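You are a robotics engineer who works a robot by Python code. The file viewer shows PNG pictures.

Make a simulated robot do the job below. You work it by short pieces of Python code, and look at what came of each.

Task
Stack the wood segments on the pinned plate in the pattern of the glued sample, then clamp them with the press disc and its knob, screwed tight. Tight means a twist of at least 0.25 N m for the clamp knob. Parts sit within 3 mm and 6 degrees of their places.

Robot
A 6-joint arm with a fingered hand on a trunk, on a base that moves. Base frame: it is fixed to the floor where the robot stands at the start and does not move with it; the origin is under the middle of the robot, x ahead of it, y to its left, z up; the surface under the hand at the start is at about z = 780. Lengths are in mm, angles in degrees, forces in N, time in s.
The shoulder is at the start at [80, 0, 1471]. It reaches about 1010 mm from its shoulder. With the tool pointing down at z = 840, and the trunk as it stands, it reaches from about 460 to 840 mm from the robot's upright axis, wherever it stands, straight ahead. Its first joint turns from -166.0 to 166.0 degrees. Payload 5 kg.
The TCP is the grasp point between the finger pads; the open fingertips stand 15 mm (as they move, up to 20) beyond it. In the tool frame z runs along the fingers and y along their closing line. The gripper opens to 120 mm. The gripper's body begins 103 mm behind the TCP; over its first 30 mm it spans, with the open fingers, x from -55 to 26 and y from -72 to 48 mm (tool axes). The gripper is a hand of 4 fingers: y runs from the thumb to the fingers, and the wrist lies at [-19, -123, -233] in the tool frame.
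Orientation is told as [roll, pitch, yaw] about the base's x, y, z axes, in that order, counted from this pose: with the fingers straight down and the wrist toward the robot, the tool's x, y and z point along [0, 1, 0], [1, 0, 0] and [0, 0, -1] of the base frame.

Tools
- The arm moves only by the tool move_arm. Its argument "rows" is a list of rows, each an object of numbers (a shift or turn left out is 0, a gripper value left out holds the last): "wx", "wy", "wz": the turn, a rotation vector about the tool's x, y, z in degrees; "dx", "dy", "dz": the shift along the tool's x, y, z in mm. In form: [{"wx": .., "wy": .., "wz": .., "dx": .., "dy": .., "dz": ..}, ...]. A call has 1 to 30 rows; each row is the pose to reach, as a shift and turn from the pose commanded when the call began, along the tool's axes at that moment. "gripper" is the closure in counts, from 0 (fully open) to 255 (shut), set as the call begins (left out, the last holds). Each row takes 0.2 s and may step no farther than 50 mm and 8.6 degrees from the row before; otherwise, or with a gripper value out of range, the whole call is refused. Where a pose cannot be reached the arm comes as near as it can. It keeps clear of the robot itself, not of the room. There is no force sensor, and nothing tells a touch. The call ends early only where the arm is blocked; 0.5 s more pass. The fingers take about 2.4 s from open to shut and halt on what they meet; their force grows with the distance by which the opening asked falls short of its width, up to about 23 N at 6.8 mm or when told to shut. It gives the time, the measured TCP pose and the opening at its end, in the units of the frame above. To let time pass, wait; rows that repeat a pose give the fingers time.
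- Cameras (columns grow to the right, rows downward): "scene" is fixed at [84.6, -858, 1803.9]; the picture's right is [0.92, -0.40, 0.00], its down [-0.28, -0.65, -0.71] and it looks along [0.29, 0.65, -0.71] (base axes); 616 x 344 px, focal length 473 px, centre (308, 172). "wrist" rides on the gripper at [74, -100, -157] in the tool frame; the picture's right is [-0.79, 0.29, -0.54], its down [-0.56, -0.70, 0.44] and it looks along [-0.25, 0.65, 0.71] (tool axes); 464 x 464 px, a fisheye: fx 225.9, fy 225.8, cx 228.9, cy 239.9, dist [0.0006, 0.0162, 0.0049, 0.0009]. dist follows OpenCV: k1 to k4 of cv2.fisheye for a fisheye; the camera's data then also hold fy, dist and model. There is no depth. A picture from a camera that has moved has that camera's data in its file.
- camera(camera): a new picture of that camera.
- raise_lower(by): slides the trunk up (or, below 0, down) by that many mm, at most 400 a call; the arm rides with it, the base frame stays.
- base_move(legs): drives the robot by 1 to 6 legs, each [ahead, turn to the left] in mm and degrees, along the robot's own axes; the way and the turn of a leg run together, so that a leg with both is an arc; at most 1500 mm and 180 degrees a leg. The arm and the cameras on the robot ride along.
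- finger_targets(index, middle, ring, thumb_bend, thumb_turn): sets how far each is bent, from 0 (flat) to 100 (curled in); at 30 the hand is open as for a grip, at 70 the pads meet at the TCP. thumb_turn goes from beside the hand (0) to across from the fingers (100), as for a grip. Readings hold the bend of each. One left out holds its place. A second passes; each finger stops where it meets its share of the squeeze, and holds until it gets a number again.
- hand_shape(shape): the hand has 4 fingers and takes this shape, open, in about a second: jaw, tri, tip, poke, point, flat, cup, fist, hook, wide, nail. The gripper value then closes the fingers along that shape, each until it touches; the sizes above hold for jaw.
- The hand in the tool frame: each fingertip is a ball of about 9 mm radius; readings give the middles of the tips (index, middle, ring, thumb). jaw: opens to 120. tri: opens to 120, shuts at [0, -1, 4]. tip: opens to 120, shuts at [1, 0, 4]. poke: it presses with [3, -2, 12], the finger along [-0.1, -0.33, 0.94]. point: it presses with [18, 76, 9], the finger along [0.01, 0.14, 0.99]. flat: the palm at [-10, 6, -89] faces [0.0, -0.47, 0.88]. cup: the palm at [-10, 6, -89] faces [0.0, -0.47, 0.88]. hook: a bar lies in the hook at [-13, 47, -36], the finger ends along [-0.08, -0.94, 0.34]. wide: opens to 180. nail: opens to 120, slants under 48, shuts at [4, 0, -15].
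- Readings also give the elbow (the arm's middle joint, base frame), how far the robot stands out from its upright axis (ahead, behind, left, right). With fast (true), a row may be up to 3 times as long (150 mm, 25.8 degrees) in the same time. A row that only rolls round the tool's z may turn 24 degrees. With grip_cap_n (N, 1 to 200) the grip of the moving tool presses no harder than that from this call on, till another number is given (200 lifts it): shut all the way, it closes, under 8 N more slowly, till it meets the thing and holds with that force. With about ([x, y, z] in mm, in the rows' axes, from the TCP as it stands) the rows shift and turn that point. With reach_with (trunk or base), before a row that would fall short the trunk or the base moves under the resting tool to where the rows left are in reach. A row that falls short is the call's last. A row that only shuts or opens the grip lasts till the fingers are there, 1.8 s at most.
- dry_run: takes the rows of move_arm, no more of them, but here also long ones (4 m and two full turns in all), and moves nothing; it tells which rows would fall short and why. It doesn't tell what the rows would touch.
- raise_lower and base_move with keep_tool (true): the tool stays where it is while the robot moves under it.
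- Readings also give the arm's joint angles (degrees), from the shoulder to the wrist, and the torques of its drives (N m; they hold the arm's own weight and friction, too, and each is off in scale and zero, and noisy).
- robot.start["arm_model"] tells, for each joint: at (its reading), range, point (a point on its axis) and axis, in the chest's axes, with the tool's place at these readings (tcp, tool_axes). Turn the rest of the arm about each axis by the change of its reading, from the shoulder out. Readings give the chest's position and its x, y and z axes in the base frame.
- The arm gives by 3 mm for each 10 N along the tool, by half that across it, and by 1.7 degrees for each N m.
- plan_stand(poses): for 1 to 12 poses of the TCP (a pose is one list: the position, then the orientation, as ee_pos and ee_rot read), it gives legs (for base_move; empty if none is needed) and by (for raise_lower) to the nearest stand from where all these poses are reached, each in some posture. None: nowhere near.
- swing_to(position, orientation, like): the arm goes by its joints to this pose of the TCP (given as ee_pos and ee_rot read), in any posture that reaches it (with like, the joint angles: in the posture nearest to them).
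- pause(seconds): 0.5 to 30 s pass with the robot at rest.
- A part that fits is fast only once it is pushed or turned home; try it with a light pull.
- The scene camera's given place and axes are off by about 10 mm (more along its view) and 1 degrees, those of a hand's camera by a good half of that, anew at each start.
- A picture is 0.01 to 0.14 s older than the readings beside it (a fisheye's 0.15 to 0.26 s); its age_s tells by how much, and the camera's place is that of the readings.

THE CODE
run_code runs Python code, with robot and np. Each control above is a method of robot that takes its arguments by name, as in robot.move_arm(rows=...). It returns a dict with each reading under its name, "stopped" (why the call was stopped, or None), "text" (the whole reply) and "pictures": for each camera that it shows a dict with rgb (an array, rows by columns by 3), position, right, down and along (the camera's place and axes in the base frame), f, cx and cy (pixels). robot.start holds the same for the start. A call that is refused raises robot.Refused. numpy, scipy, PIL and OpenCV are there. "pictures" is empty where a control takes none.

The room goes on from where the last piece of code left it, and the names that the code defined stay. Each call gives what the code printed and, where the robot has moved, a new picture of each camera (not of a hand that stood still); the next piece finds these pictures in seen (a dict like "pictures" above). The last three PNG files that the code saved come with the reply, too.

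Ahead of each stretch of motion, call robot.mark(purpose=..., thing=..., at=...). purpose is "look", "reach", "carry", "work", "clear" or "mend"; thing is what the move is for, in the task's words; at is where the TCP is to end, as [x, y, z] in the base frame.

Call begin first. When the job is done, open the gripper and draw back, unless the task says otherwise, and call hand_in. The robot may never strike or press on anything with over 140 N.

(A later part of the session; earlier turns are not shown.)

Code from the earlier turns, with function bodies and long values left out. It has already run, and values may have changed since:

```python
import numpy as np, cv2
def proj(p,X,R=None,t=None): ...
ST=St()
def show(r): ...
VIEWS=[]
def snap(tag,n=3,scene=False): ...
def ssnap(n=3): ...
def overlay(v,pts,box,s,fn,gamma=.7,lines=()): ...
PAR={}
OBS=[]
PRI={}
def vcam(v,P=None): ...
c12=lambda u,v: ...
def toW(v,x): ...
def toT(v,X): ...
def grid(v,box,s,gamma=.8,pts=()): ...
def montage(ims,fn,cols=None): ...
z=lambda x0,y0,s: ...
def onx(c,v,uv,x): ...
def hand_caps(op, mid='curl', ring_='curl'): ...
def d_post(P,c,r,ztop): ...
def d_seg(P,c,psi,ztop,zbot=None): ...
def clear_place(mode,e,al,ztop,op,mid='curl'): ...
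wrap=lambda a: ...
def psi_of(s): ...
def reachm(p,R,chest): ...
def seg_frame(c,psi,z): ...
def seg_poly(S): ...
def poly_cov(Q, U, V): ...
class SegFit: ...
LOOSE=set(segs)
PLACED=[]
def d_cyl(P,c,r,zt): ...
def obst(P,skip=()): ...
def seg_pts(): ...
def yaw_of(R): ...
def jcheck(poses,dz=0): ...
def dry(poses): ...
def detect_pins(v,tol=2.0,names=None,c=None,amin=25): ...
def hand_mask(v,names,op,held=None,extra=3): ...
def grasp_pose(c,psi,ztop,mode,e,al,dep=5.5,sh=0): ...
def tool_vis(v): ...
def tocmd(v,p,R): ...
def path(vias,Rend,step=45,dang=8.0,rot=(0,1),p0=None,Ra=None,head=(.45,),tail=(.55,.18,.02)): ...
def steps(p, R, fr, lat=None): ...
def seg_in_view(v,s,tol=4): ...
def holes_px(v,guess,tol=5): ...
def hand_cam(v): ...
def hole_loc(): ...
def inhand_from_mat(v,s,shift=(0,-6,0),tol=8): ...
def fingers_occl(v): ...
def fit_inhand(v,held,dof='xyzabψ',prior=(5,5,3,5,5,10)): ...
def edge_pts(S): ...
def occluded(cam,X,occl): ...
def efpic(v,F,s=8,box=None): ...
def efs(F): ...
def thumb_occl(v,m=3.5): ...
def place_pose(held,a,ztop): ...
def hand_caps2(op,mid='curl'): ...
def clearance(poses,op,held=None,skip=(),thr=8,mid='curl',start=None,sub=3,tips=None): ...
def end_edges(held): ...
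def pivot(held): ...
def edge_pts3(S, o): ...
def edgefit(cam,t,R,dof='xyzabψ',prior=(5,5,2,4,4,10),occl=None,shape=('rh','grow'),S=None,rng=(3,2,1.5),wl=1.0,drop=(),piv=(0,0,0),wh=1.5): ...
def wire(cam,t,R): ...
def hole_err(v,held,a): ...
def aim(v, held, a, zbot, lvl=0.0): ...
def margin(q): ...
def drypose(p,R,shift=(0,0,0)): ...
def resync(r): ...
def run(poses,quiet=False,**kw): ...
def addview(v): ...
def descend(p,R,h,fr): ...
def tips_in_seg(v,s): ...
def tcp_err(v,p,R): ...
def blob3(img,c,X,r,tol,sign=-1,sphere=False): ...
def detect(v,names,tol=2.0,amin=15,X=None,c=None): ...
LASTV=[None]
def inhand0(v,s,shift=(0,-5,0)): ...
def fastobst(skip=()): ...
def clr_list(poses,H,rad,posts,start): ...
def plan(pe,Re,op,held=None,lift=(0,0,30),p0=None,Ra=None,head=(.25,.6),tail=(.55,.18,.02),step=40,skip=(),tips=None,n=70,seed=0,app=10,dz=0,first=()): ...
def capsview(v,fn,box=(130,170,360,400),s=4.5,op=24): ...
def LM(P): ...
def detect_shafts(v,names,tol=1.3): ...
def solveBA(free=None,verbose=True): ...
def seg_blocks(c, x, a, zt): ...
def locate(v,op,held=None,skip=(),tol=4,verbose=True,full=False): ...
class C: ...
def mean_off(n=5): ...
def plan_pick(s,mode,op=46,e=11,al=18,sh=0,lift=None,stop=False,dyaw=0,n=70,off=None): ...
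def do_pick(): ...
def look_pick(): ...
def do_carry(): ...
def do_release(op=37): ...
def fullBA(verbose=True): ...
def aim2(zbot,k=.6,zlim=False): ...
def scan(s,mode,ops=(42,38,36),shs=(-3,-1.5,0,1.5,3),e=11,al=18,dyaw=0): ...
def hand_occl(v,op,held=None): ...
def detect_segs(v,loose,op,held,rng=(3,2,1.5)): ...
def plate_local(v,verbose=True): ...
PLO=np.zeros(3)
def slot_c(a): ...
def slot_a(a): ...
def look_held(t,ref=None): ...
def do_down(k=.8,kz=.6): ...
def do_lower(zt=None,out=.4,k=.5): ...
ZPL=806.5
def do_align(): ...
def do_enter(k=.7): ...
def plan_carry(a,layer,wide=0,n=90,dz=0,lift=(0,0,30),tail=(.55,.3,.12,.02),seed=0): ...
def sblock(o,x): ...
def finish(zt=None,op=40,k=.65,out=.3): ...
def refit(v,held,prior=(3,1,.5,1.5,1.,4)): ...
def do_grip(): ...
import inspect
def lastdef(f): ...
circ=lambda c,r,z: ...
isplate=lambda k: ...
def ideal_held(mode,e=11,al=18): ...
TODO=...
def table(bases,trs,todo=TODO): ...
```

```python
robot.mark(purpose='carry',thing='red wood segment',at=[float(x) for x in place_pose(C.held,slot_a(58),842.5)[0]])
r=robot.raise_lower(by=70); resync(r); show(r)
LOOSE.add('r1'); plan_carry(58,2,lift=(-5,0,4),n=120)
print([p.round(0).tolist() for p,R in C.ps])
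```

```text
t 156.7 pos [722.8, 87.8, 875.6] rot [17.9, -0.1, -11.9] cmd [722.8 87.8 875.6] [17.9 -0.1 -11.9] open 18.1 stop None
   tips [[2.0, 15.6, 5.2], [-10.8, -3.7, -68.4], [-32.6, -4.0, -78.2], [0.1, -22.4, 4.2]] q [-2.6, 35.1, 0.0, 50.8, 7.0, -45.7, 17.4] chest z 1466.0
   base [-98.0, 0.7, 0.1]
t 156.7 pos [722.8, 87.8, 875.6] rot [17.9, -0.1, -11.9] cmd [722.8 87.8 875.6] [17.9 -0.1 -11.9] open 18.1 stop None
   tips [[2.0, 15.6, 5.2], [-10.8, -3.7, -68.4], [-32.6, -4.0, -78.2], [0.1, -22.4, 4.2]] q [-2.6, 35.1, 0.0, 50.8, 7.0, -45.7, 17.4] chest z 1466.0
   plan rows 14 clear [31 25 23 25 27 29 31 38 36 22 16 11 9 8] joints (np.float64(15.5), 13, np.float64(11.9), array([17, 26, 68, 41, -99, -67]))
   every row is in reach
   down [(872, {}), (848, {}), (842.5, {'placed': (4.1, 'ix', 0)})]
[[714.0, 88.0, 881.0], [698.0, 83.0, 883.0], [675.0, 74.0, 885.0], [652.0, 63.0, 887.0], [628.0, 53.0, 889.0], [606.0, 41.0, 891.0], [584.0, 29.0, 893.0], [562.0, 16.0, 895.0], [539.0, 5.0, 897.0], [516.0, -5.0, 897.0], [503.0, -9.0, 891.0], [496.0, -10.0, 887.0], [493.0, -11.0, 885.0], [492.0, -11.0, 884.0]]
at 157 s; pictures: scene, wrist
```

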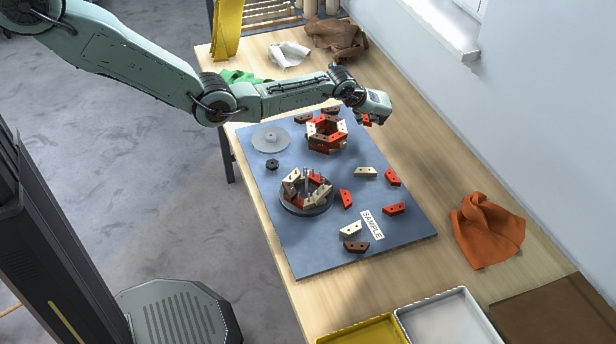

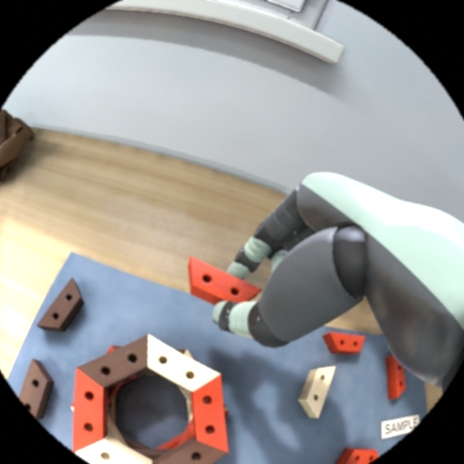

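```python
robot.mark(purpose='carry',thing='red wood segment',at=[float(x) for x in place_pose(C.held,C.a,C.zt)[0]])
run(C.ps); C.offs=[]
C.V=snap('pp_r1_%d'%len(VIEWS),n=5); v=C.V
key='v_'+v['tag']; addview(v); PAR[key][:3]=.8*LASTV[0][:3]
c=vcam(v); X=LM(PAR)
L=[proj(c,np.array([X['pt%d'%i],X['pt%d'%i]-[0,0,14]])) for i in range(12)]+[proj(c,np.array([X['rodt'],X['rodb']]))]
for a,zt,s in PLACED[6:]: L+=wire(c,*seg_frame(slot_c(a),a,zt))[::3]
overlay(v,[proj(c,X[k]) for k in X if k in('knob','hub') or k[0]=='s' and k[1]!='h'],(0,130,464,464),3,'a.png',.8,lines=L)
```

```text
t 159.8 pos [494.3, -10.5, 883.6] rot [17.9, -0.2, 60.4] cmd [492.4 -11.3 884.1] [18 -0.2 60.7] open 17.3 stop None
   tips [[2.0, 15.6, 5.2], [-10.8, -3.7, -68.4], [-32.6, -4.0, -78.2], [1.4, -24.3, 4.6]] q [16.9, 25.6, 0.0, 68.4, 40.7, -99.2, -66.5] chest z 1466.0
at 160 s; pictures: scene, wrist, a.png
```

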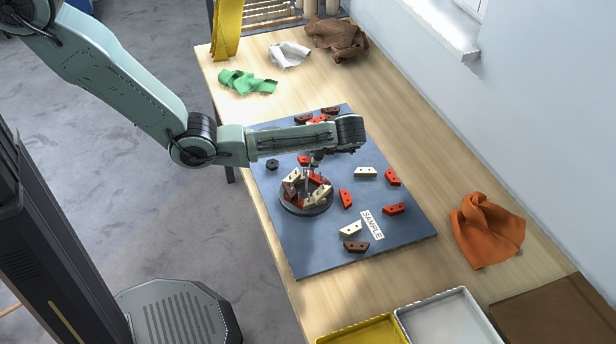

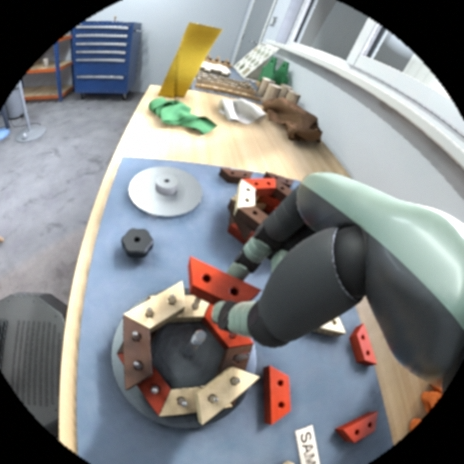

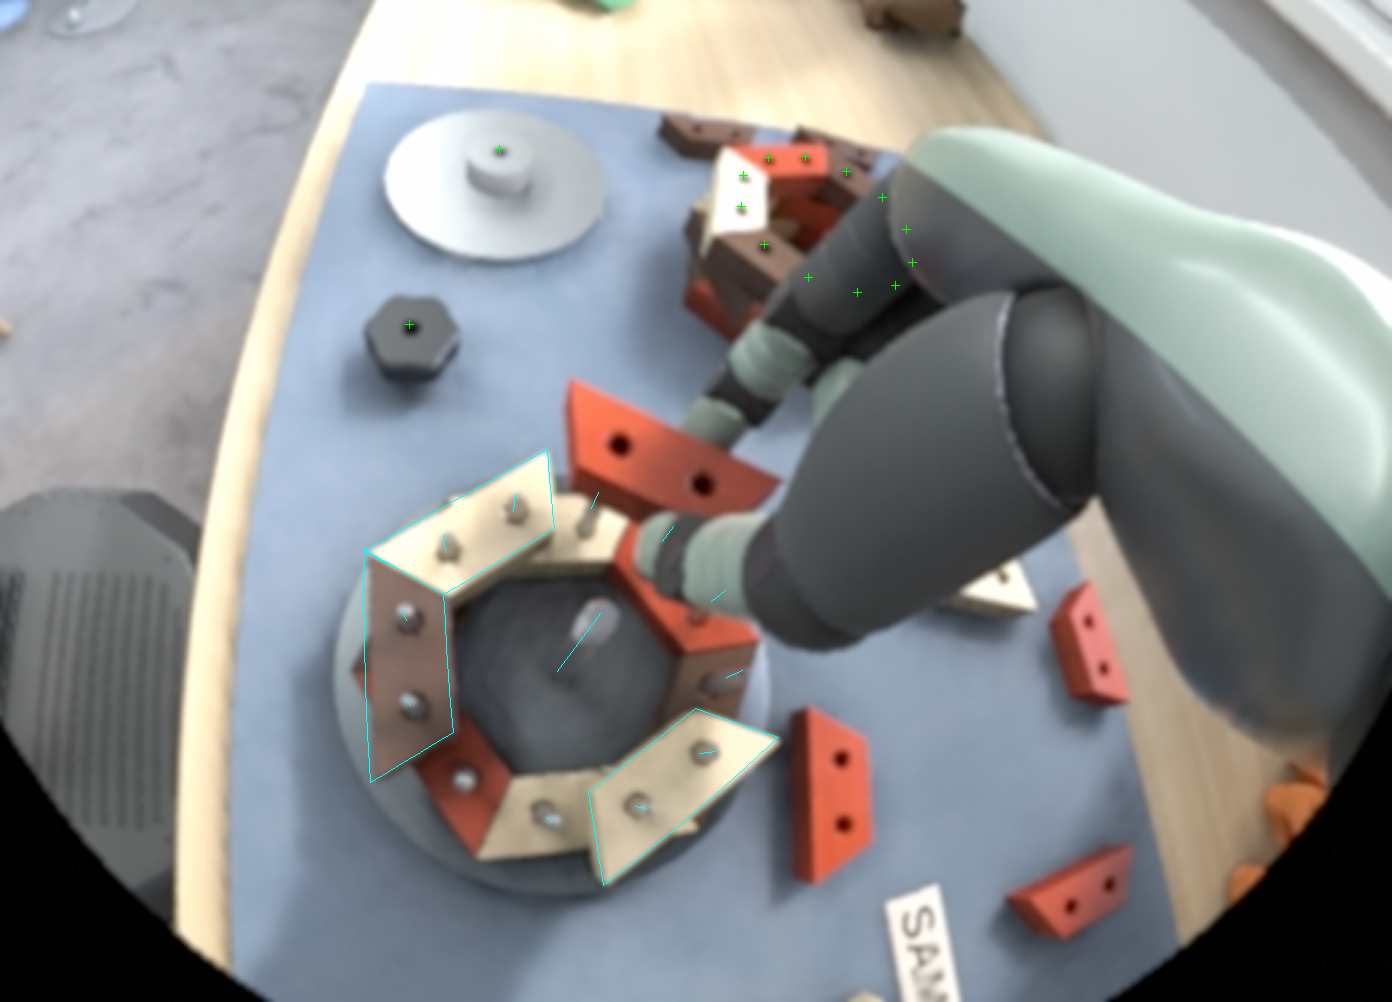

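```python
def refit_plate(vs):
    PRI['pl']=(PAR['pl'].copy(),np.array([2,2,1.5,.02,.02,.02]))
    keep=list(OBS); OBS[:]=[x for x in keep if any(x[0] is v for v in vs)]
    solveBA(['pl']+['v_'+v['tag'] for v in vs],True); OBS[:]=keep; del PRI['pl']
    PLACED[:]=[(float(slot_a(a)),zt,s) for a,zt,s in PLACED]
for it in range(2):
    o=locate(v,24,C.held); refit_plate([v])
o=locate(v,24,C.held)
c=vcam(v); X=LM(PAR)
print({k:(proj(c,X[k])-o[k][0]).round(2).tolist() if len(o[k])==2 else round(float((proj(c,X[k])-o[k][0])@o[k][2]),2) for k in o})
for a,zt,s in PLACED[6:]:
    t,R=seg_frame(slot_c(a),a,zt); F=edgefit(c,t,R,'xyψ',drop=(4,5),rng=(2,1.5),shape=()); print(s,round(a,1),(F['t']-t).round(2),efs(F))
L=[proj(c,np.array([X['pt%d'%i],X['pt%d'%i]-[0,0,14]])) for i in range(12)]+[proj(c,np.array([X['rodt'],X['rodb']]))]+[proj(c,circ(PAR['pl'],77,ZPL))]
overlay(v,[o[k][0] for k in o],(100,250,280,440),7,'a.png',.8,lines=L)
```

```text
pp_r1_79 holes 12 0.17 tips 3 [-0.67 0.78] shafts 3 -0.19/0.19 dv [0.26 0.31 0.25 0.15 -0.08 0.11] tool [493.8 -10.1 884.3] [17.9 -0.4 60.5]
cost 2.2 48
pl [454.78 -48.63 12.68 856.96 808.24 901.07] +- [0.32 0.36 0.23 0.02 0.02 0.02]
pp_r1_79 holes 12 0.09 tips 3 [0.02 0.09] shafts 3 -0.06/0.13 dv [0.42 0.9 0.26 0.03 -0.03 0.05] tool [493.9 -9.5 884.3] [17.9 -0.3 60.4]
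cost 2.1 48
pl [454.8 -48.62 12.65 856.96 808.24 901.07] +- [0.32 0.36 0.23 0.02 0.02 0.02]
pp_r1_79 holes 12 0.09 tips 3 [0.03 0.07] shafts 3 -0.06/0.19 dv [0.42 0.91 0.27 0.03 -0.03 0.04] tool [493.9 -9.5 884.3] [17.9 -0.3 60.4]
{'r5a': [-0.08, 0.04], 'r6a': [0.06, -0.05], 'r6b': [-0.07, -0.0], 'r4b': [0.03, -0.1], 's1': [-0.04, 0.07], 's2': [-0.02, 0.04], 's3': [0.04, -0.08], 's10': [0.05, 0.09], 's11': [0.15, -0.06], 's12': [0.03, -0.02], 'knob': [-0.16, -0.07], 'hub': [0.01, 0.11], 'pt5': [-0.04, -0.06], 'pt6': [0.25, -0.09], 'pt8': [-0.12, 0.35], 'sh11_835': -0.19, 'sh11_843': -0.06, 'sh11_850': 0.44}
c2 -62.3 [0.65 -0.28 0] d [0.55 0.45 0 0 0 -0.23] ex {} res {0: -0.0, 1: 0.03} rms 0.06 n 54
c6 117.7 [-0.19 0.07 0] d [0.15 0.13 0 0 0 1.18] ex {} res {0: 0.02, 3: -0.04} rms 0.08 n 54
b3 177.7 [0.2 -0.64 0] d [-0.23 0.63 0 0 0 -0.1] ex {} res {0: 0.02, 3: -0.04} rms 0.12 n 52
at 160 s; pictures: a.png
```

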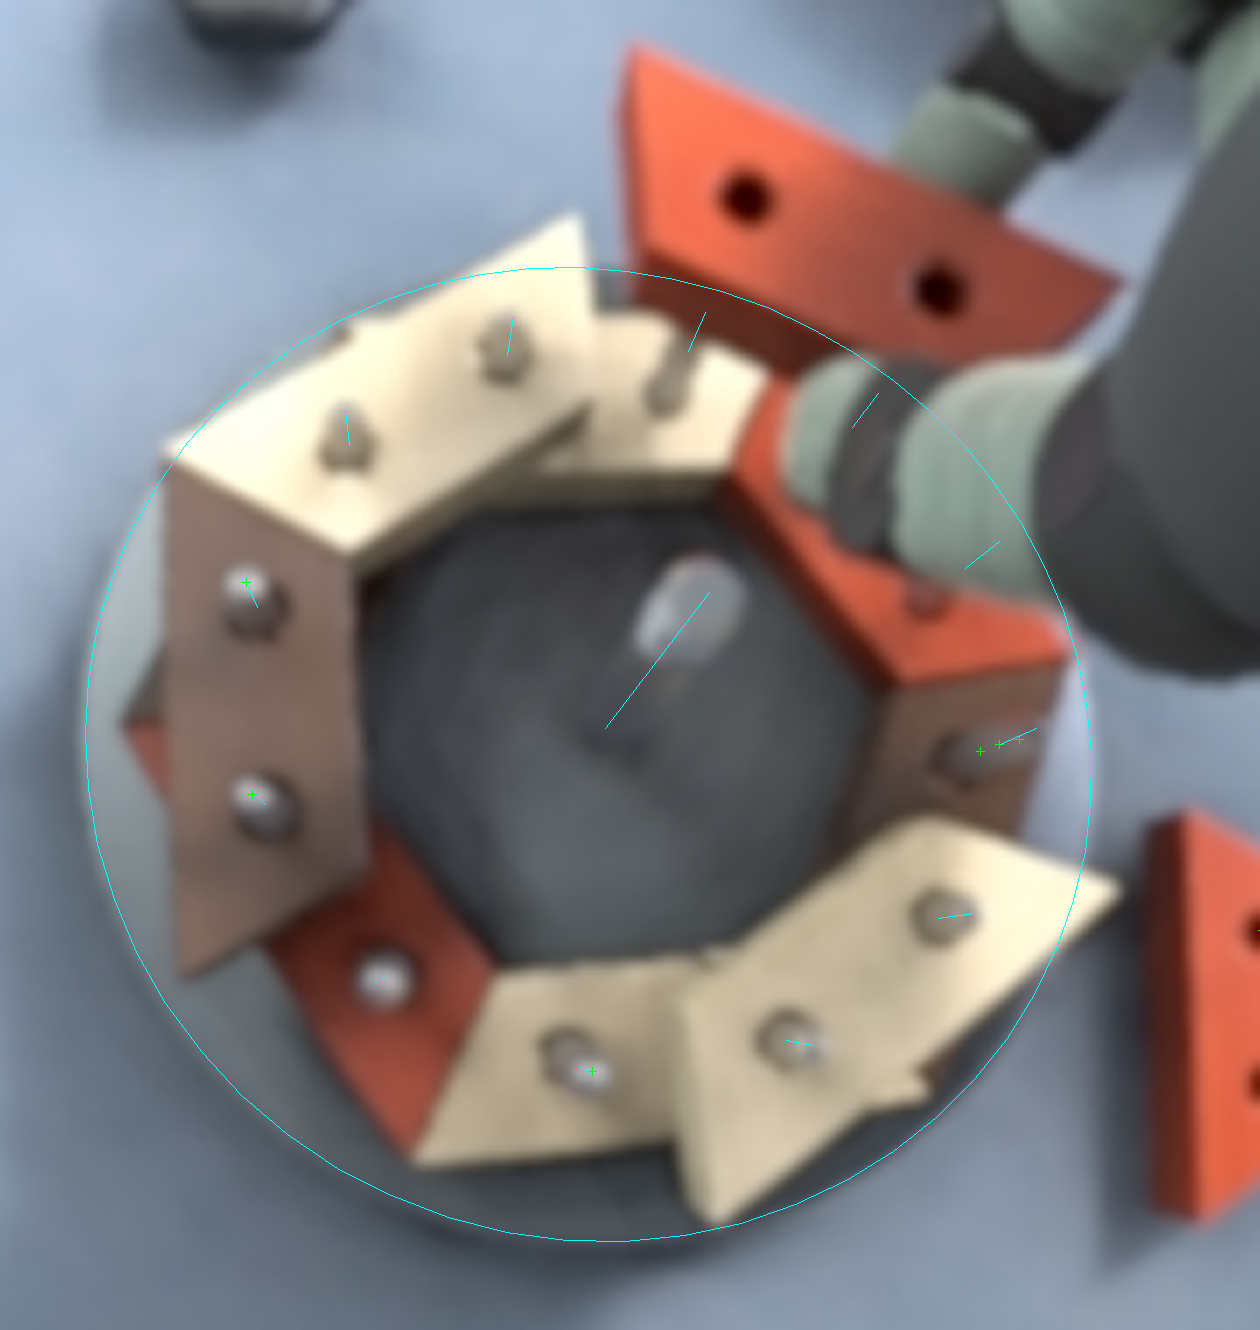

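```python
PLO[:]=0; C.a=slot_a(58); C.h,C.F=refit(C.V,C.held); C.e,C.zb=hole_err(C.V,C.h,C.a); C.offs=[C.V['cp']-tool_vis(C.V)[0]]
do_align()
efpic(C.V,C.F,6).save('b.png')
```

```text
d [0.5 0.13 -0 -0.31 -1.18 -0.84] ex {'rh': -0.03, 'grow': -0.33} res {0: 0.0, 2: 0.12, 4: -0.02, 5: -0.02, 8: 0.19} rms 0.11 n 102
   hole err (radial,along) [[2.78, 0.82], [3.2, 0.82]] world [0.91 2.97] bottom z [867.3 867.1] rot [-0.4 -1.5 -0.9] act-cmd [1.5 1.8 0.2]
   corr [-0.8 -2.8 -5.7]
pp2_r1_80 holes 11 0.13 tips 3 [-0.19 0.1] shafts 2 -0.23/0.23 dv [1.06 -0.32 0.31 0.02 -0 -0.11] tool [492.5 -12.9 877.7] [17.8 -0.3 61.3]
   plate local [0.02 0.13 0.15] 5
    d [0.59 0.19 -0.02 -0.25 -1.5 -0.65] ex {'rh': -0.07, 'grow': -0.39} res {0: 0.05, 2: 0.03, 4: 0.03, 5: -0.09, 8: 0.19} rms 0.11 n 102
   hole err (radial,along) [[-0.84, 0.04], [-0.82, 0.04]] world [-0.48 -0.68] bottom z [860.7 860.5] rot [-0.4 -1.8 -0.1] act-cmd [0.9 1.2 -0.7]
at 161 s; pictures: scene, wrist, b.png
```

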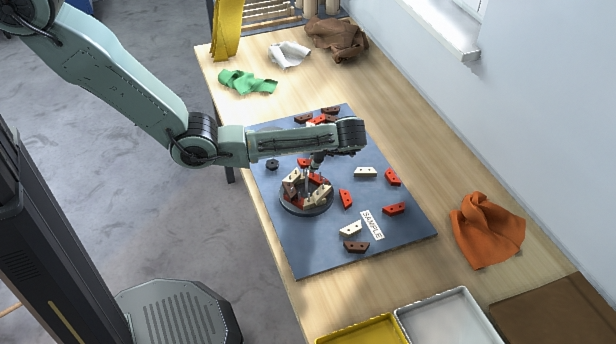

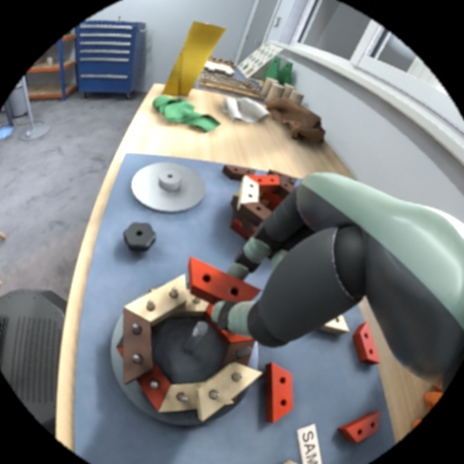

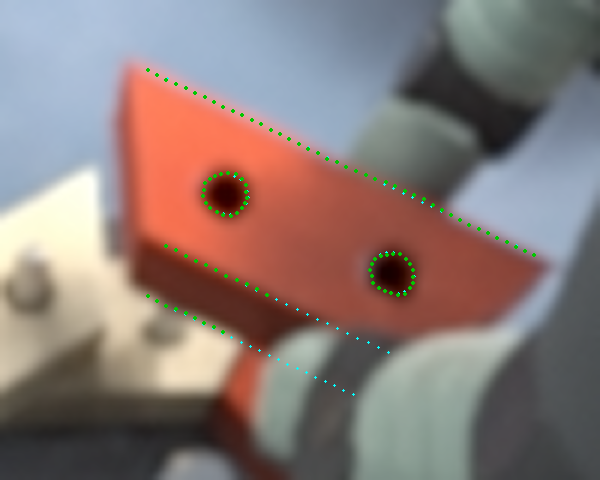

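```python
finish(844.5,op=42,k=.65)
PLO[:]=0
scan('r5','F',ops=(42,40,38),shs=(0,1,2),e=11.5)
```

```text
corr [0.3 0.5 -12.6]
in_r1_81 holes 12 0.12 tips 3 [0.09 0.13] shafts 1 -0.56/0.56 dv [0.29 -0.61 -0.39 0.09 -0.04 0.04] tool [492.7 -11.7 866.4] [17.9 -0.3 61.3]
   plate local [-0.14 0.21 0.23] 4
    d [0.3 0.06 0.01 -0.01 -0.13 0.67] ex {'rh': -0.07, 'grow': -0.5} res {0: 0.06, 2: 0.06, 4: -0.0, 5: 0.01, 8: 0.27} rms 0.17 n 101
   hole err (radial,along) [[0.6, 0.36], [0.34, 0.36]] world [-0.06 0.59] bottom z [849.4 849.3] rot [-0.3 -1.9 0.6] act-cmd [0.8 1.9 0.7]
dn_r1_82 holes 11 0.17 tips 4 [-0.21 0.02] shafts 3 -0.50/0.50 dv [0.61 -0.73 -0.65 0.14 -0.03 -0.03] tool [493 -11.9 843.1] [17.9 -0.3 61.3]
   hole err (radial,along) [[0.59, -0.08], [0.35, -0.08]] world [0.32 0.36] bottom z [826.1 825.9] rot [-0.4 -1.9 0.6] act-cmd [1.1 1.9 0.2]
t 165.7 pos [493.0, -11.8, 845.1] rot [17.8, -0.2, 61.2] cmd [492 -13.8 842.9] [18 -0.2 61.7] open 44.4 stop None
   tips [[0.1, 29.7, 4.6], [-10.6, -5.2, -55.3], [-33.4, -7.5, -66.3], [0.2, -30.9, 2.4]] q [17.1, 26.7, 0.0, 59.8, 40.0, -94.1, -72.2] chest z 1466.0
rel_r1_83 holes 11 0.14 tips 4 [0.02 0.18] shafts 0 0.00/0.00 dv [0.43 -0.47 -1.05 0.12 -0.13 -0.06] tool [492.9 -12.1 842.8] [17.8 -0.3 61.2]
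r5 42 0:r5=7.5 plate=4.8 | 1:r5=6.5 plate=5.6 | 2:r5=5.5 plate=6.4
r5 40 0:r5=6.5 plate=5.5 | 1:r5=5.5 plate=6.3 | 2:r5=4.5 plate=7.0
r5 38 0:r5=5.6 plate=6.2 | 1:r5=4.5 plate=6.9 | 2:r5=3.5 plate=7.7
at 166 s; pictures: scene, wrist, b.png, c.png
```

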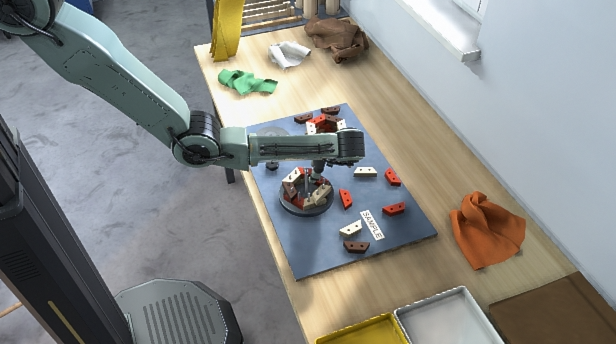

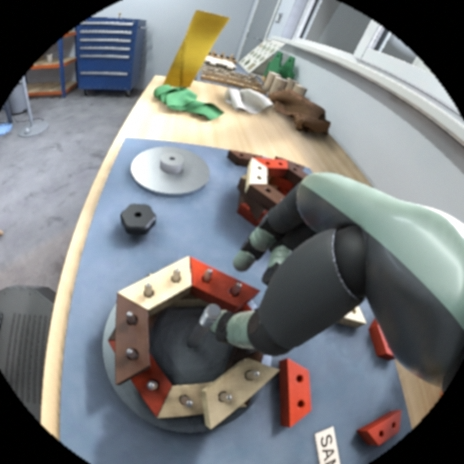

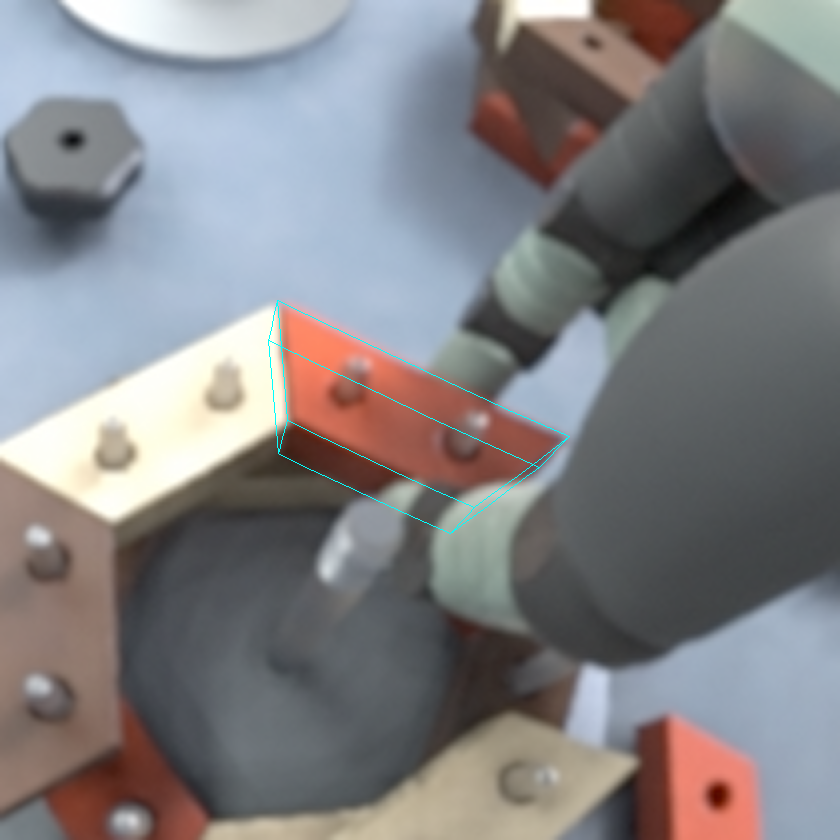

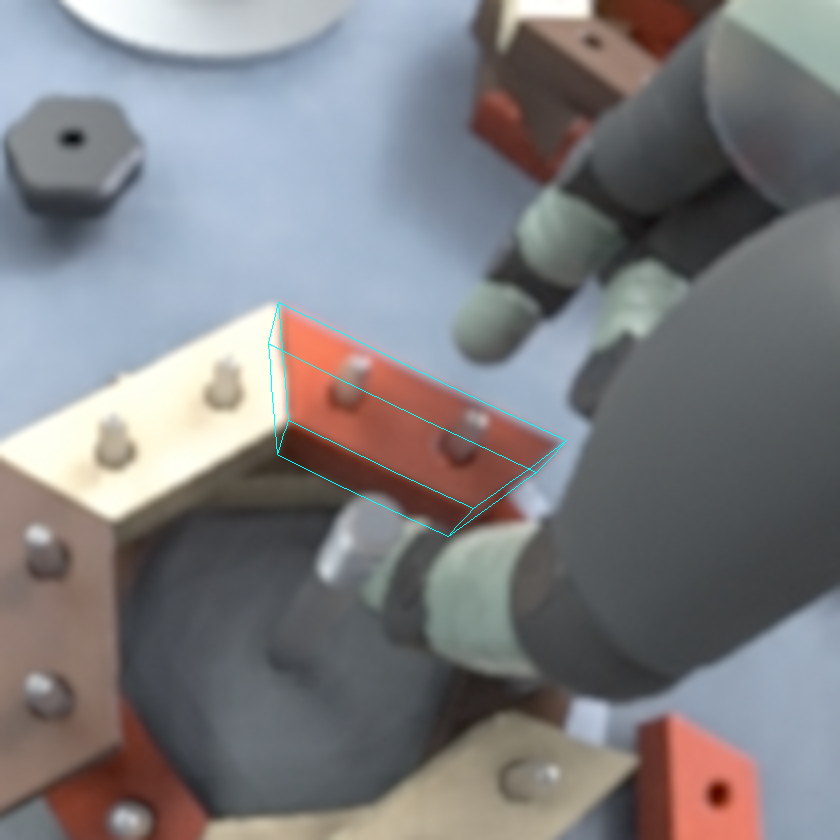

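```python
refit_plate(VIEWS[-5:])
plan_pick('r5','F',op=42,e=11.5,al=18,sh=1.2,stop=True,off=mean_off(6),n=140)
print([p.round(0).tolist() for p,R in C.ps])
print(clearance(C.ps,44,thr=14,start=(ST.cp,ST.cR),skip=('mat',)))
```

```text
cost 21.2 202
pl [454.62 -48.34 12.82 856.96 808.24 901.07] +- [0.13 0.17 0.12 0.02 0.02 0.02]
   plan rows 17 clear [8 9 10 17 18 17 17 17 16 17 20 19 17 17 17 15 15] joints (np.float64(15.2), 2, np.float64(7.0), array([24, 12, 80, 25, -59, -12]))
   at grasp {'r5': (6.3, 'th', 2), 'plate': (6.1, 'th', 2), 'placed': (11.1, 'th', 2)} rows 17 (np.float64(15.2), 2, np.float64(7.0), array([24, 12, 80, 25, -59, -12])) every row is in reach
[[494.0, -15.0, 848.0], [495.0, -15.0, 862.0], [495.0, -15.0, 884.0], [510.0, -25.0, 888.0], [521.0, -33.0, 889.0], [527.0, -45.0, 888.0], [530.0, -58.0, 887.0], [532.0, -72.0, 885.0], [533.0, -85.0, 882.0], [534.0, -98.0, 878.0], [537.0, -110.0, 872.0], [540.0, -118.0, 861.0], [542.0, -124.0, 849.0], [544.0, -126.0, 842.0], [545.0, -128.0, 835.0], [545.0, -128.0, 831.0], [545.0, -128.0, 831.0]]
{'rod': (7.2, 'th', 0), 'pins': (12.2, 'th', 0), 'placed': (7.4, 'th', 0)}
at 166 s; pictures: scene, wrist
```

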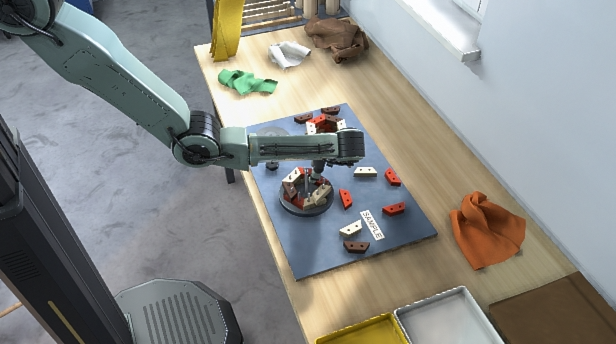

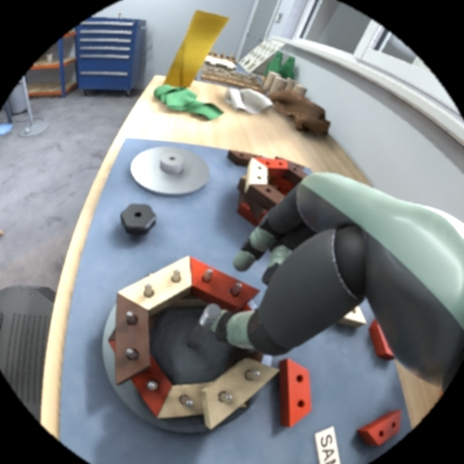

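```python
do_pick()
```

```text
t 169.5 pos [545.4, -128.2, 832.3] rot [18.2, 0.2, -13.0] cmd [545.5 -128.1 831] [18.2 0 -12.6] open 44.4 stop None
   tips [[0.3, 30.7, 4.4], [-10.9, -3.8, -55.6], [-33.4, -7.5, -66.3], [0.2, -30.9, 2.4]] q [23.8, 11.9, 0.0, 80.1, 24.6, -58.9, -11.2] chest z 1466.0
at_r5_84 holes 13 0.15 tips 3 [0.26 -0.55] shafts 4 0.26/0.28 dv [-0.57 -0.26 -0.82 0.08 -0.06 0.01] tool [544.4 -127.5 831.2] [18.2 0.1 -13.1]
   {} [[-30.9, 12.9, 18.5], [30.7, 13.4, 20.6]] tcp err (x,y,up) [-1.2 -1.7 24.3] rot [0.3 0.1 -0.2]
at 170 s; pictures: scene, wrist
```

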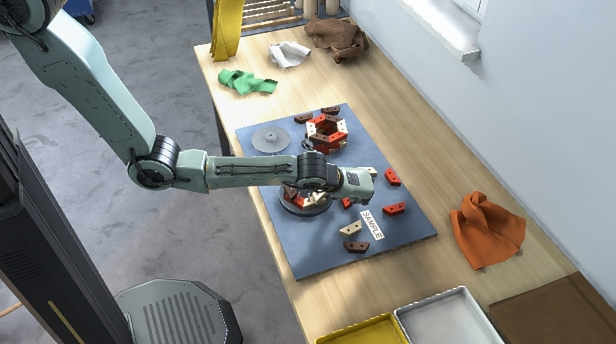

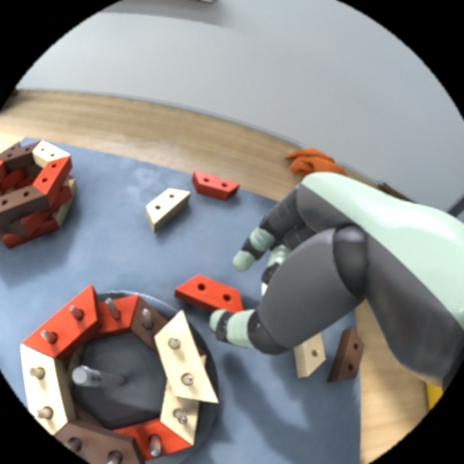

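```python
do_down()
pv,Rv=tool_vis(C.V); print(clearance([(pv,Rv)],44,thr=12,tips=C.V['tips'],skip=('mat',)))
if np.abs(pv-C.p).max()<3:
    do_grip(); plan_carry(-122,2,wide=2,n=160,lift=(3,0,55))
    print([p.round(0).tolist() for p,R in C.ps]); print(clearance(C.ps,24,C.held,thr=14,start=(ST.cp,ST.cR),skip=('mat',),tips=C.V['tips']))
```

```text
t 171.0 pos [545.7, -126.1, 807.3] rot [18.0, -0.4, -12.6] cmd [547 -127.5 806.9] [17.9 -0.1 -12.4] open 44.4 stop None
   tips [[0.3, 30.7, 4.4], [-10.9, -3.8, -55.6], [-33.4, -7.5, -66.3], [0.2, -30.9, 2.4]] q [23.8, 12.2, 0.0, 75.4, 26.3, -54.8, -14.2] chest z 1466.0
at_r5_85 holes 11 0.14 tips 0  shafts 0 0.00/0.00 dv [-1 0.09 1.67 0.1 0.05 0.04] tool [545.2 -126.6 808.3] [18.2 -0.2 -12.5]
   {} [[-31.4, 11.6, -4.2], [30.2, 12.7, -2.5]] tcp err (x,y,up) [-0.1 -1.2 1.4] rot [0.1 -0.2 0.4]
{'r5': (8.4, 'th', 0), 'plate': (5.9, 'th', 0), 'placed': (10.6, 'th', 0)}
t 172.7 pos [545.8, -126.2, 807.2] rot [18.0, -0.4, -12.6] cmd [547 -127.5 806.9] [17.9 -0.1 -12.4] open 22.6 stop None
   tips [[2.7, 16.5, 4.0], [-11.3, -4.3, -58.3], [-32.5, -8.6, -68.3], [-0.3, -20.9, 2.9]] q [23.8, 12.2, 0.0, 75.4, 26.2, -54.8, -14.2] chest z 1466.0
grip_r5_86 holes 9 0.12 tips 1 [-0.85 0.37] shafts 1 -0.19/0.19 dv [-0.43 0.06 1.17 0.07 -0.01 0.04] tool [545.8 -126.7 807.7] [18.2 -0.3 -12.5]
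   dz 0.59
   hole dist 25.22 turn 2.0 in hand [12.8 -0.4 3.8] 
    planar d [-0.24 0.34 0 0 0 -0.3] ex {'rh': 0.04, 'grow': -0.01} res {0: 0.07, 1: -0.23, 2: -0.14, 3: 0.26, 4: -0.04, 5: 0.03, 6: 0.26} rms 0.15 n 125 
    free d [-0.08 0.1 -0.08 2.38 0.76 -1.27] ex {'rh': 0.03, 'grow': -0.02} res {0: 0.11, 1: -0.18, 2: -0.13, 3: 0.1, 4: -0.05, 5: 0.03, 6: -0.01} rms 0.12 n 125
   plan rows 14 clear [16 16 18 20 17 17 17 19 19 19 16 10 7 7] joints (np.float64(8.9), 10, np.float64(7.9), array([28, 22, 73, 40, -106, -71]))
   every row is in reach
   down [(872, {}), (848, {'placed': (2.7, 'ix', 0)}), (842.5, {'pins': (1.1, 'ring', 0), 'placed': (2.5, 'ix', 0)})]
[[548.0, -127.0, 817.0], [549.0, -127.0, 829.0], [550.0, -127.0, 846.0], [550.0, -127.0, 863.0], [543.0, -128.0, 878.0], [531.0, -128.0, 890.0], [515.0, -128.0, 895.0], [498.0, -126.0, 895.0], [482.0, -122.0, 895.0], [466.0, -116.0, 895.0], [453.0, -109.0, 892.0], [445.0, -102.0, 886.0], [443.0, -99.0, 884.0], [442.0, -98.0, 883.0]]
{'pins': (7.1, 'seg', 13), 'rod': (9.1, 'ix', 13)}
at 173 s; pictures: scene, wrist, a.png
```

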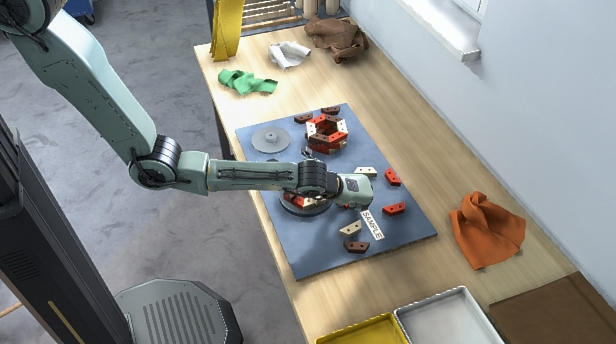

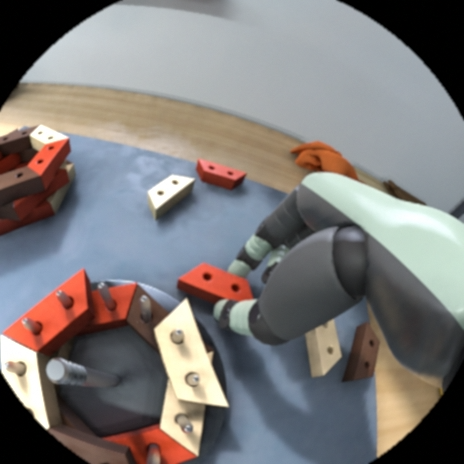

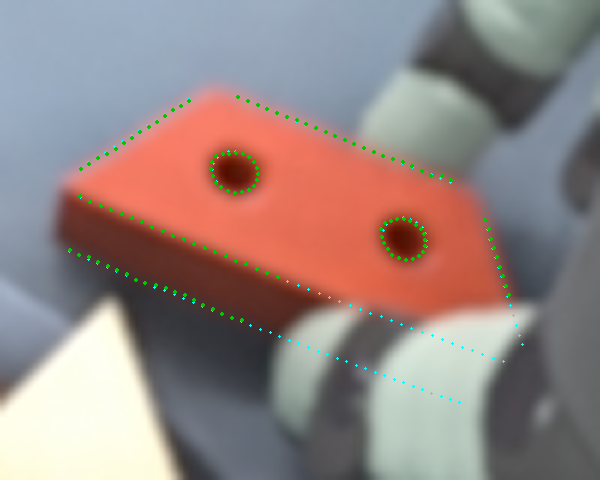

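```python
do_carry(); do_align()
efpic(C.V,C.F,6).save('b.png')
print([(zt,clearance([place_pose(C.h,C.a,zt)],24,tips=C.V['tips'],skip=('mat',),thr=6)) for zt in (860,852,848,845)])
```

```text
t 175.9 pos [442.3, -95.6, 883.1] rot [18.4, -0.2, 56.4] cmd [442.4 -98 883.2] [18.2 -0.2 56.9] open 20.6 stop None
   tips [[3.3, 16.6, 5.6], [-10.5, -3.0, -68.5], [-33.9, -5.0, -78.0], [1.4, -19.1, 3.3]] q [28.0, 22.0, 0.0, 73.7, 40.6, -105.4, -70.6] chest z 1466.0
pp_r5_87 holes 14 0.13 tips 0  shafts 4 -0.07/0.07 dv [0.61 -0.06 -0.72 -0.03 0.04 -0.04] tool [443.2 -96 882.3] [18.3 -0.2 56.4]
   plate local [-0.05 0.04 0.01] 4
    d [-0.37 -0.51 -0.01 -1.15 1.09 0.4] ex {'rh': -0.15, 'grow': -0.05} res {0: 0.07, 1: 0.17, 2: -0.33, 3: 0.13, 4: -0.05, 5: 0.09, 6: 0.01} rms 0.17 n 117
   hole err (radial,along) [[-1.24, 1.53], [-1.38, 1.53]] world [1.99 0.29] bottom z [865.2 864.6] rot [-1.3 1.1 0.3] act-cmd [0.8 1.9 -0.9]
   corr [-2 -0.4 -3.6]
pp2_r5_88 holes 10 0.17 tips 1 [-0.49 -0.05] shafts 5 -0.13/0.19 dv [-0.16 0.02 0.8 -0.05 -0.02 0.04] tool [439.6 -95.9 879.4] [18.3 -0.2 56.4]
   plate local [-0.08 -0.11 -0.02] 6
    d [-0.38 -0.42 0.02 -0.63 0.79 0.27] ex {'rh': -0.15, 'grow': -0.03} res {0: 0.04, 1: 0.26, 2: -0.35, 3: 0.16, 4: -0.04, 5: 0.1, 6: 0.03} rms 0.19 n 114
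   hole err (radial,along) [[0.41, -1.33], [0.33, -1.33]] world [-1.32 0.4] bottom z [862.2 861.8] rot [-0.8 0.7 0.2] act-cmd [-0.7 2.4 -0.2]
[(860, {'rod': (5.2, 'ix', 0), 'pins': (5.1, 'ix', 0)}), (852, {'rod': (5.2, 'ix', 0), 'pins': (5.1, 'ix', 0), 'placed': (3.8, 'ix', 0)}), (848, {'rod': (5.2, 'ix', 0), 'pins': (5.1, 'ix', 0), 'placed': (3.0, 'ix', 0)}), (845, {'rod': (5.2, 'ix', 0), 'pins': (3.2, 'ring', 0), 'placed': (2.9, 'ix', 0)})]
at 177 s; pictures: scene, wrist, b.png
```

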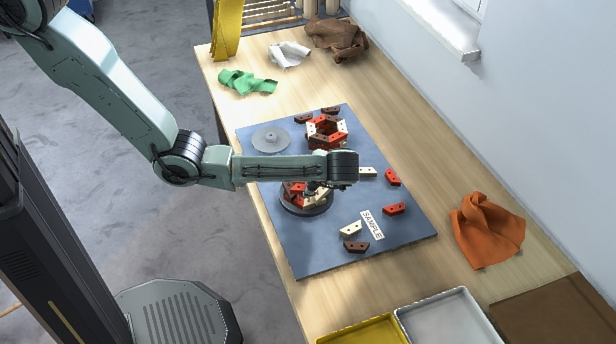

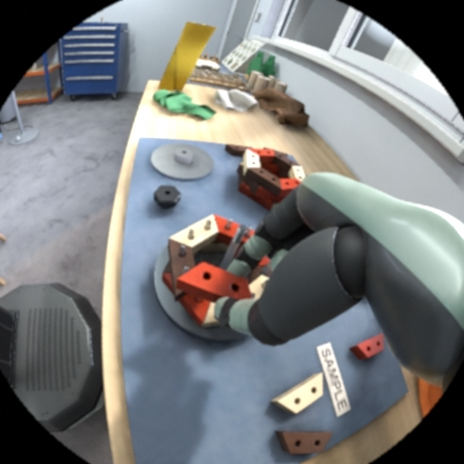

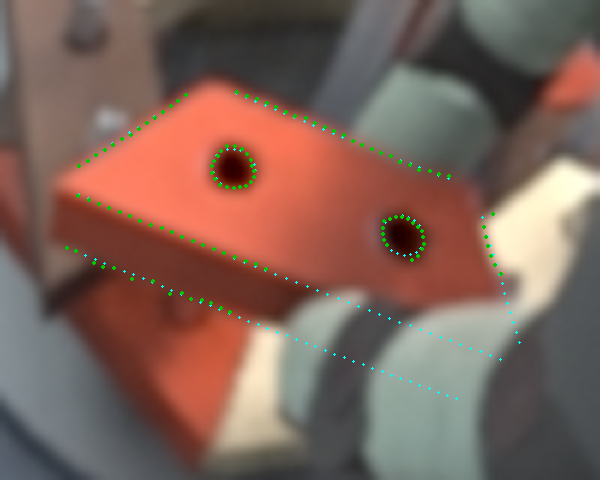

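```python
for op in (32,36,40,44): print(op,clearance([place_pose(C.h,C.a,846)],op,skip=('mat',),thr=9))
do_enter(.65)
```

```text
32 {'rod': (5.0, 'ix', 0), 'pins': (3.9, 'ring', 0), 'placed': (4.3, 'ix', 0)}
36 {'rod': (4.4, 'ix', 0), 'pins': (3.9, 'ring', 0), 'placed': (5.2, 'ix', 0)}
40 {'rod': (3.9, 'ix', 0), 'pins': (3.9, 'ring', 0), 'placed': (6.2, 'ix', 0)}
44 {'rod': (3.6, 'ix', 0), 'pins': (3.9, 'ring', 0), 'placed': (7.1, 'ix', 0)}
   corr [0.8 -0.3 -14]
in_r5_89 holes 12 0.13 tips 2 [-0.05 -0.26] shafts 4 -0.16/0.16 dv [0.57 -0.75 -0.33 0.07 0.14 0.04] tool [441 -95.5 865.6] [18.4 -0.2 56]
   plate local [-0.28 -0.21 -0.15] 6
    d [-0.36 -0.45 0.04 -1.61 -0.14 -0.04] ex {'rh': -0.12, 'grow': -0.11} res {0: 0.03, 1: 0.14, 2: -0.31, 3: 0.04, 4: -0.03, 5: 0.08, 6: -0.39} rms 0.18 n 119
   hole err (radial,along) [[-1.37, -0.95], [-1.3, -0.98]] world [-0.1 1.64] bottom z [849.1 848] rot [-2.5 0.6 -0.2] act-cmd [-0.1 3 0]
at 179 s; pictures: scene, wrist, b.png
```

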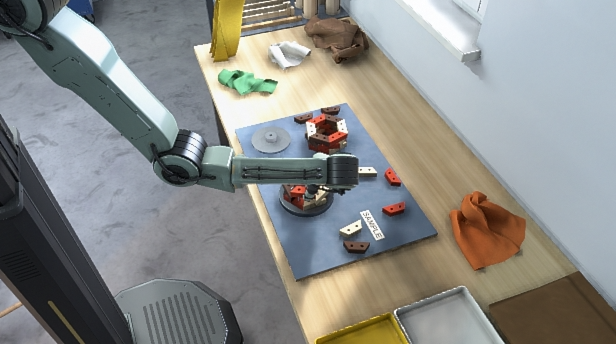

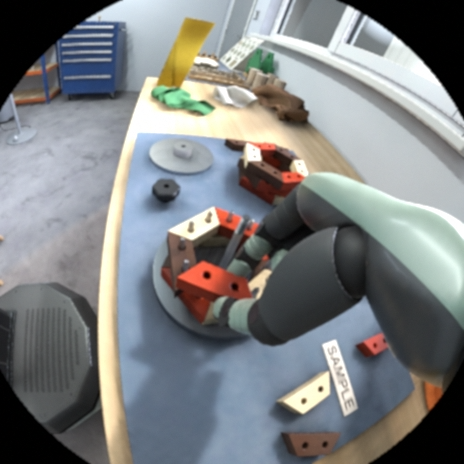

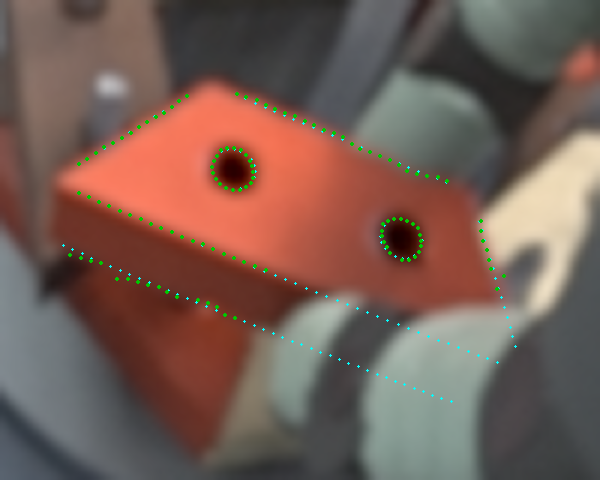

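```python
do_lower(845.5,out=.4,k=.5)
h2,F=refit(C.V,C.h)
if np.abs(F['d'][:3]).max()<1.5 and np.abs(F['d'][3:]).max()<3.5: do_release(38)
```

```text
dn_r5_90 holes 11 0.16 tips 2 [-0.61 -0.33] shafts 5 -0.13/0.13 dv [0.7 0.39 -0.66 0.04 0.08 0] tool [441.6 -97.3 849.3] [18.4 -0.4 56]
   hole err (radial,along) [[-0.26, 0.51], [-0.19, 0.48]] world [0.54 -0.07] bottom z [832.8 831.7] rot [-2.5 0.8 -0.2] act-cmd [0.6 2.3 4.8]
    shifted -5.1
    d [3.3 -0.49 4.36 -1.81 -1.19 -1.07] ex {'rh': 0.56, 'grow': 0.22} res {0: 0.07, 1: 0.1, 2: -0.58, 3: -0.05, 4: 0.19, 5: -0.07, 6: -0.3} rms 0.19 n 126
at 180 s; pictures: scene, wrist, b.png
```

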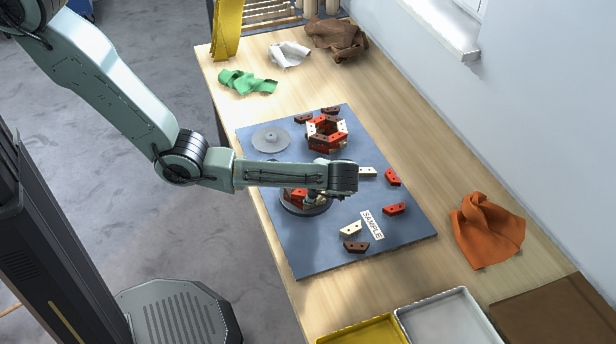

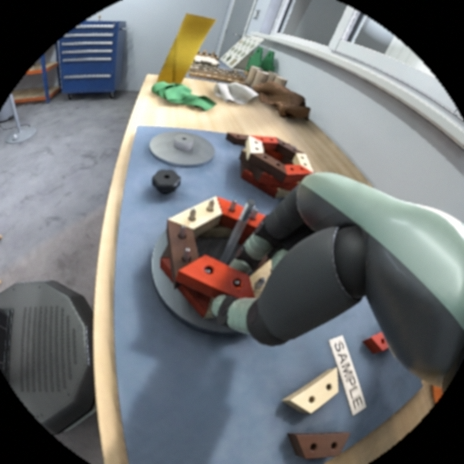

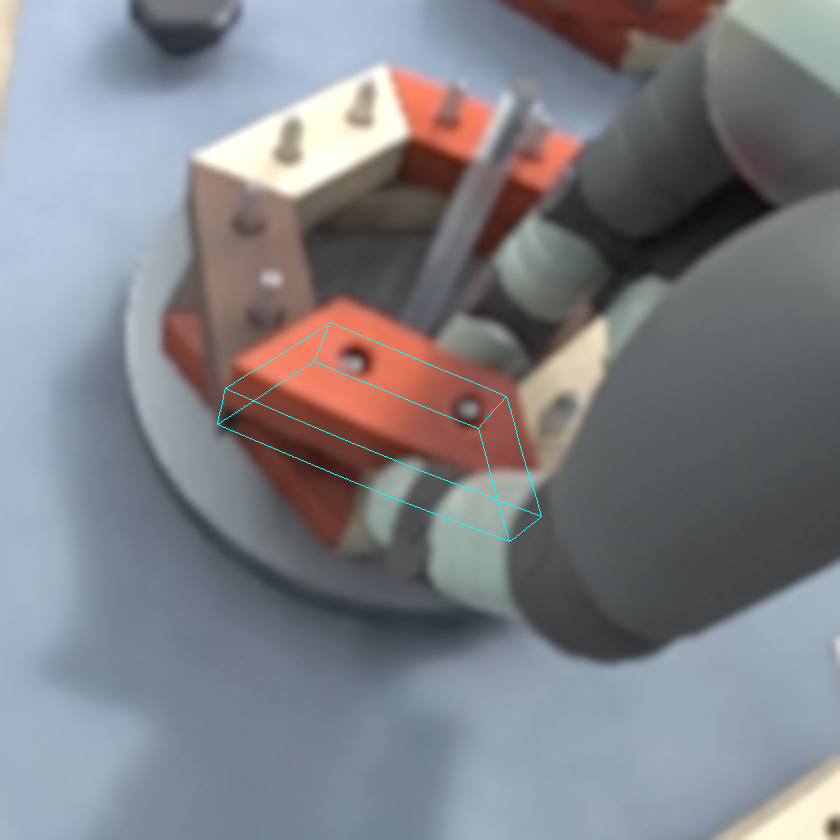

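```python
v=snap('stuck_%d'%len(VIEWS),n=6); locate(v,24,C.h); c=vcam(v); PLO[:]=plate_local(v)
pv,Rv=tool_vis(v); H,rad=hand_occl(v,24)
t,R=seg_frame(slot_c(C.a),C.a,858)
for z0 in (856,858,860):
    t,R=seg_frame(slot_c(C.a),C.a,z0); F=edgefit(c,t,R,'xyzabψ',prior=(.6,.6,5,4,4,2),occl=thumb_occl(v,5) if 0 else (H,rad),rng=(3,2,1.5)); print(z0,F['t'].round(1),efs(F))
efpic(v,F,10).save('a.png')
for a,zt,s in PLACED[6:]:
    t,R=seg_frame(slot_c(a),a,zt); G=edgefit(c,t,R,'xyψ',drop=(4,5),rng=(2,1.5),shape=(),occl=hand_occl(v,24,C.h)); print(s,round(a,1),efs(G))
overlay(v,[],(150,220,290,330),10,'b.png',.7)
Sn=ssnap(5); overlay(Sn,[],(270,160,345,225),13,'c.png',.8)
print(ST.r['text'][:900])
```

```text
stuck_91 holes 11 0.17 tips 2 [-0.54 -0.28] shafts 4 -0.18/0.18 dv [0.65 0.44 -0.64 0.03 0.06 -0.01] tool [441.6 -97.3 849.3] [18.4 -0.4 56]
   plate local [0.05 -0.05 0.24] 6
856 [430.1 -88.6 857.5] d [-0.25 0.71 1.46 -5.58 0.44 -0.42] ex {'rh': 0.52, 'grow': -0.05} res {0: 0.1, 1: 0.04, 2: -0.49, 3: 0.08, 4: 0.21, 5: -0.07, 6: -0.08} rms 0.17 n 129
858 [430.1 -88.6 857.6] d [-0.2 0.7 -0.45 -5.65 0.49 -0.38] ex {'rh': 0.52, 'grow': -0.06} res {0: 0.1, 1: 0.04, 2: -0.48, 3: 0.09, 4: 0.22, 5: -0.08, 6: -0.07} rms 0.18 n 129
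860 [430 -88.6 857.6] d [-0.17 0.7 -2.4 -5.69 0.52 -0.36] ex {'rh': 0.51, 'grow': -0.07} res {0: 0.1, 1: 0.04, 2: -0.47, 3: 0.09, 4: 0.22, 5: -0.08, 6: -0.07} rms 0.18 n 129
c2 -62.2 d [-0.1 0 0 0 0 -0.33] ex {} res {2: 0.03} rms 0.05 n 13
c6 117.8 d [0.25 -0.24 0 0 0 1.2] ex {} res {0: -0.26, 1: -0.03, 2: -0.42, 3: -0.05, 7: -1.79, 8: 0.02} rms 0.25 n 112
b3 177.8 d [-0.35 0.07 0 0 0 0.79] ex {} res {2: 0.01, 3: -0.0} rms 0.08 n 34
r1 57.8 d [0.14 0 0 0 0 0.56] ex {} res {0: -0.02, 2: -0.13, 8: -0.04} rms 0.19 n 67
time_s: 180.3
ee_pos: [441.5, -96.7, 850.6]
ee_rot: [18.3, -0.5, 55.9]
opening: 22.0
shape: tip
bend: [64.0, 100.0, 100.0, 62.0, 100.0]
fingertips: [[2.0, 17.4, 5.2], [-10.5, -3.0, -68.5], [-33.9, -5.0, -78.0], [2.2, -19.5, 2.7]]
joint angles: [28.3, 22.3, 0.0, 67.5, 39.9, -100.8, -74.3]
joint torques: [3.02, 13.05, -0.15, 4.67, 0.08, 0.18, -0.39]
elbow: [151.2, -90.0, 1103.4]
joints allow a turn about the tool's z of: [160.0, -40.0]
trunk travel left (down, up): [-745.0, 95.0]
robot x, y, heading: [-98.0, 0.7, 0.1]
stands out: [633.0, 296.0, 338.0, 338.0]
chest position: [-98.6, 0.4, 1464.7]
chest axes: [[1.0, -0.0015, 0.0009], [0.0015, 1.0, -0.0001], [-0.0009, 0.0002, 1.0]]
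at 180 s; pictures: a.png, b.png, c.png
```

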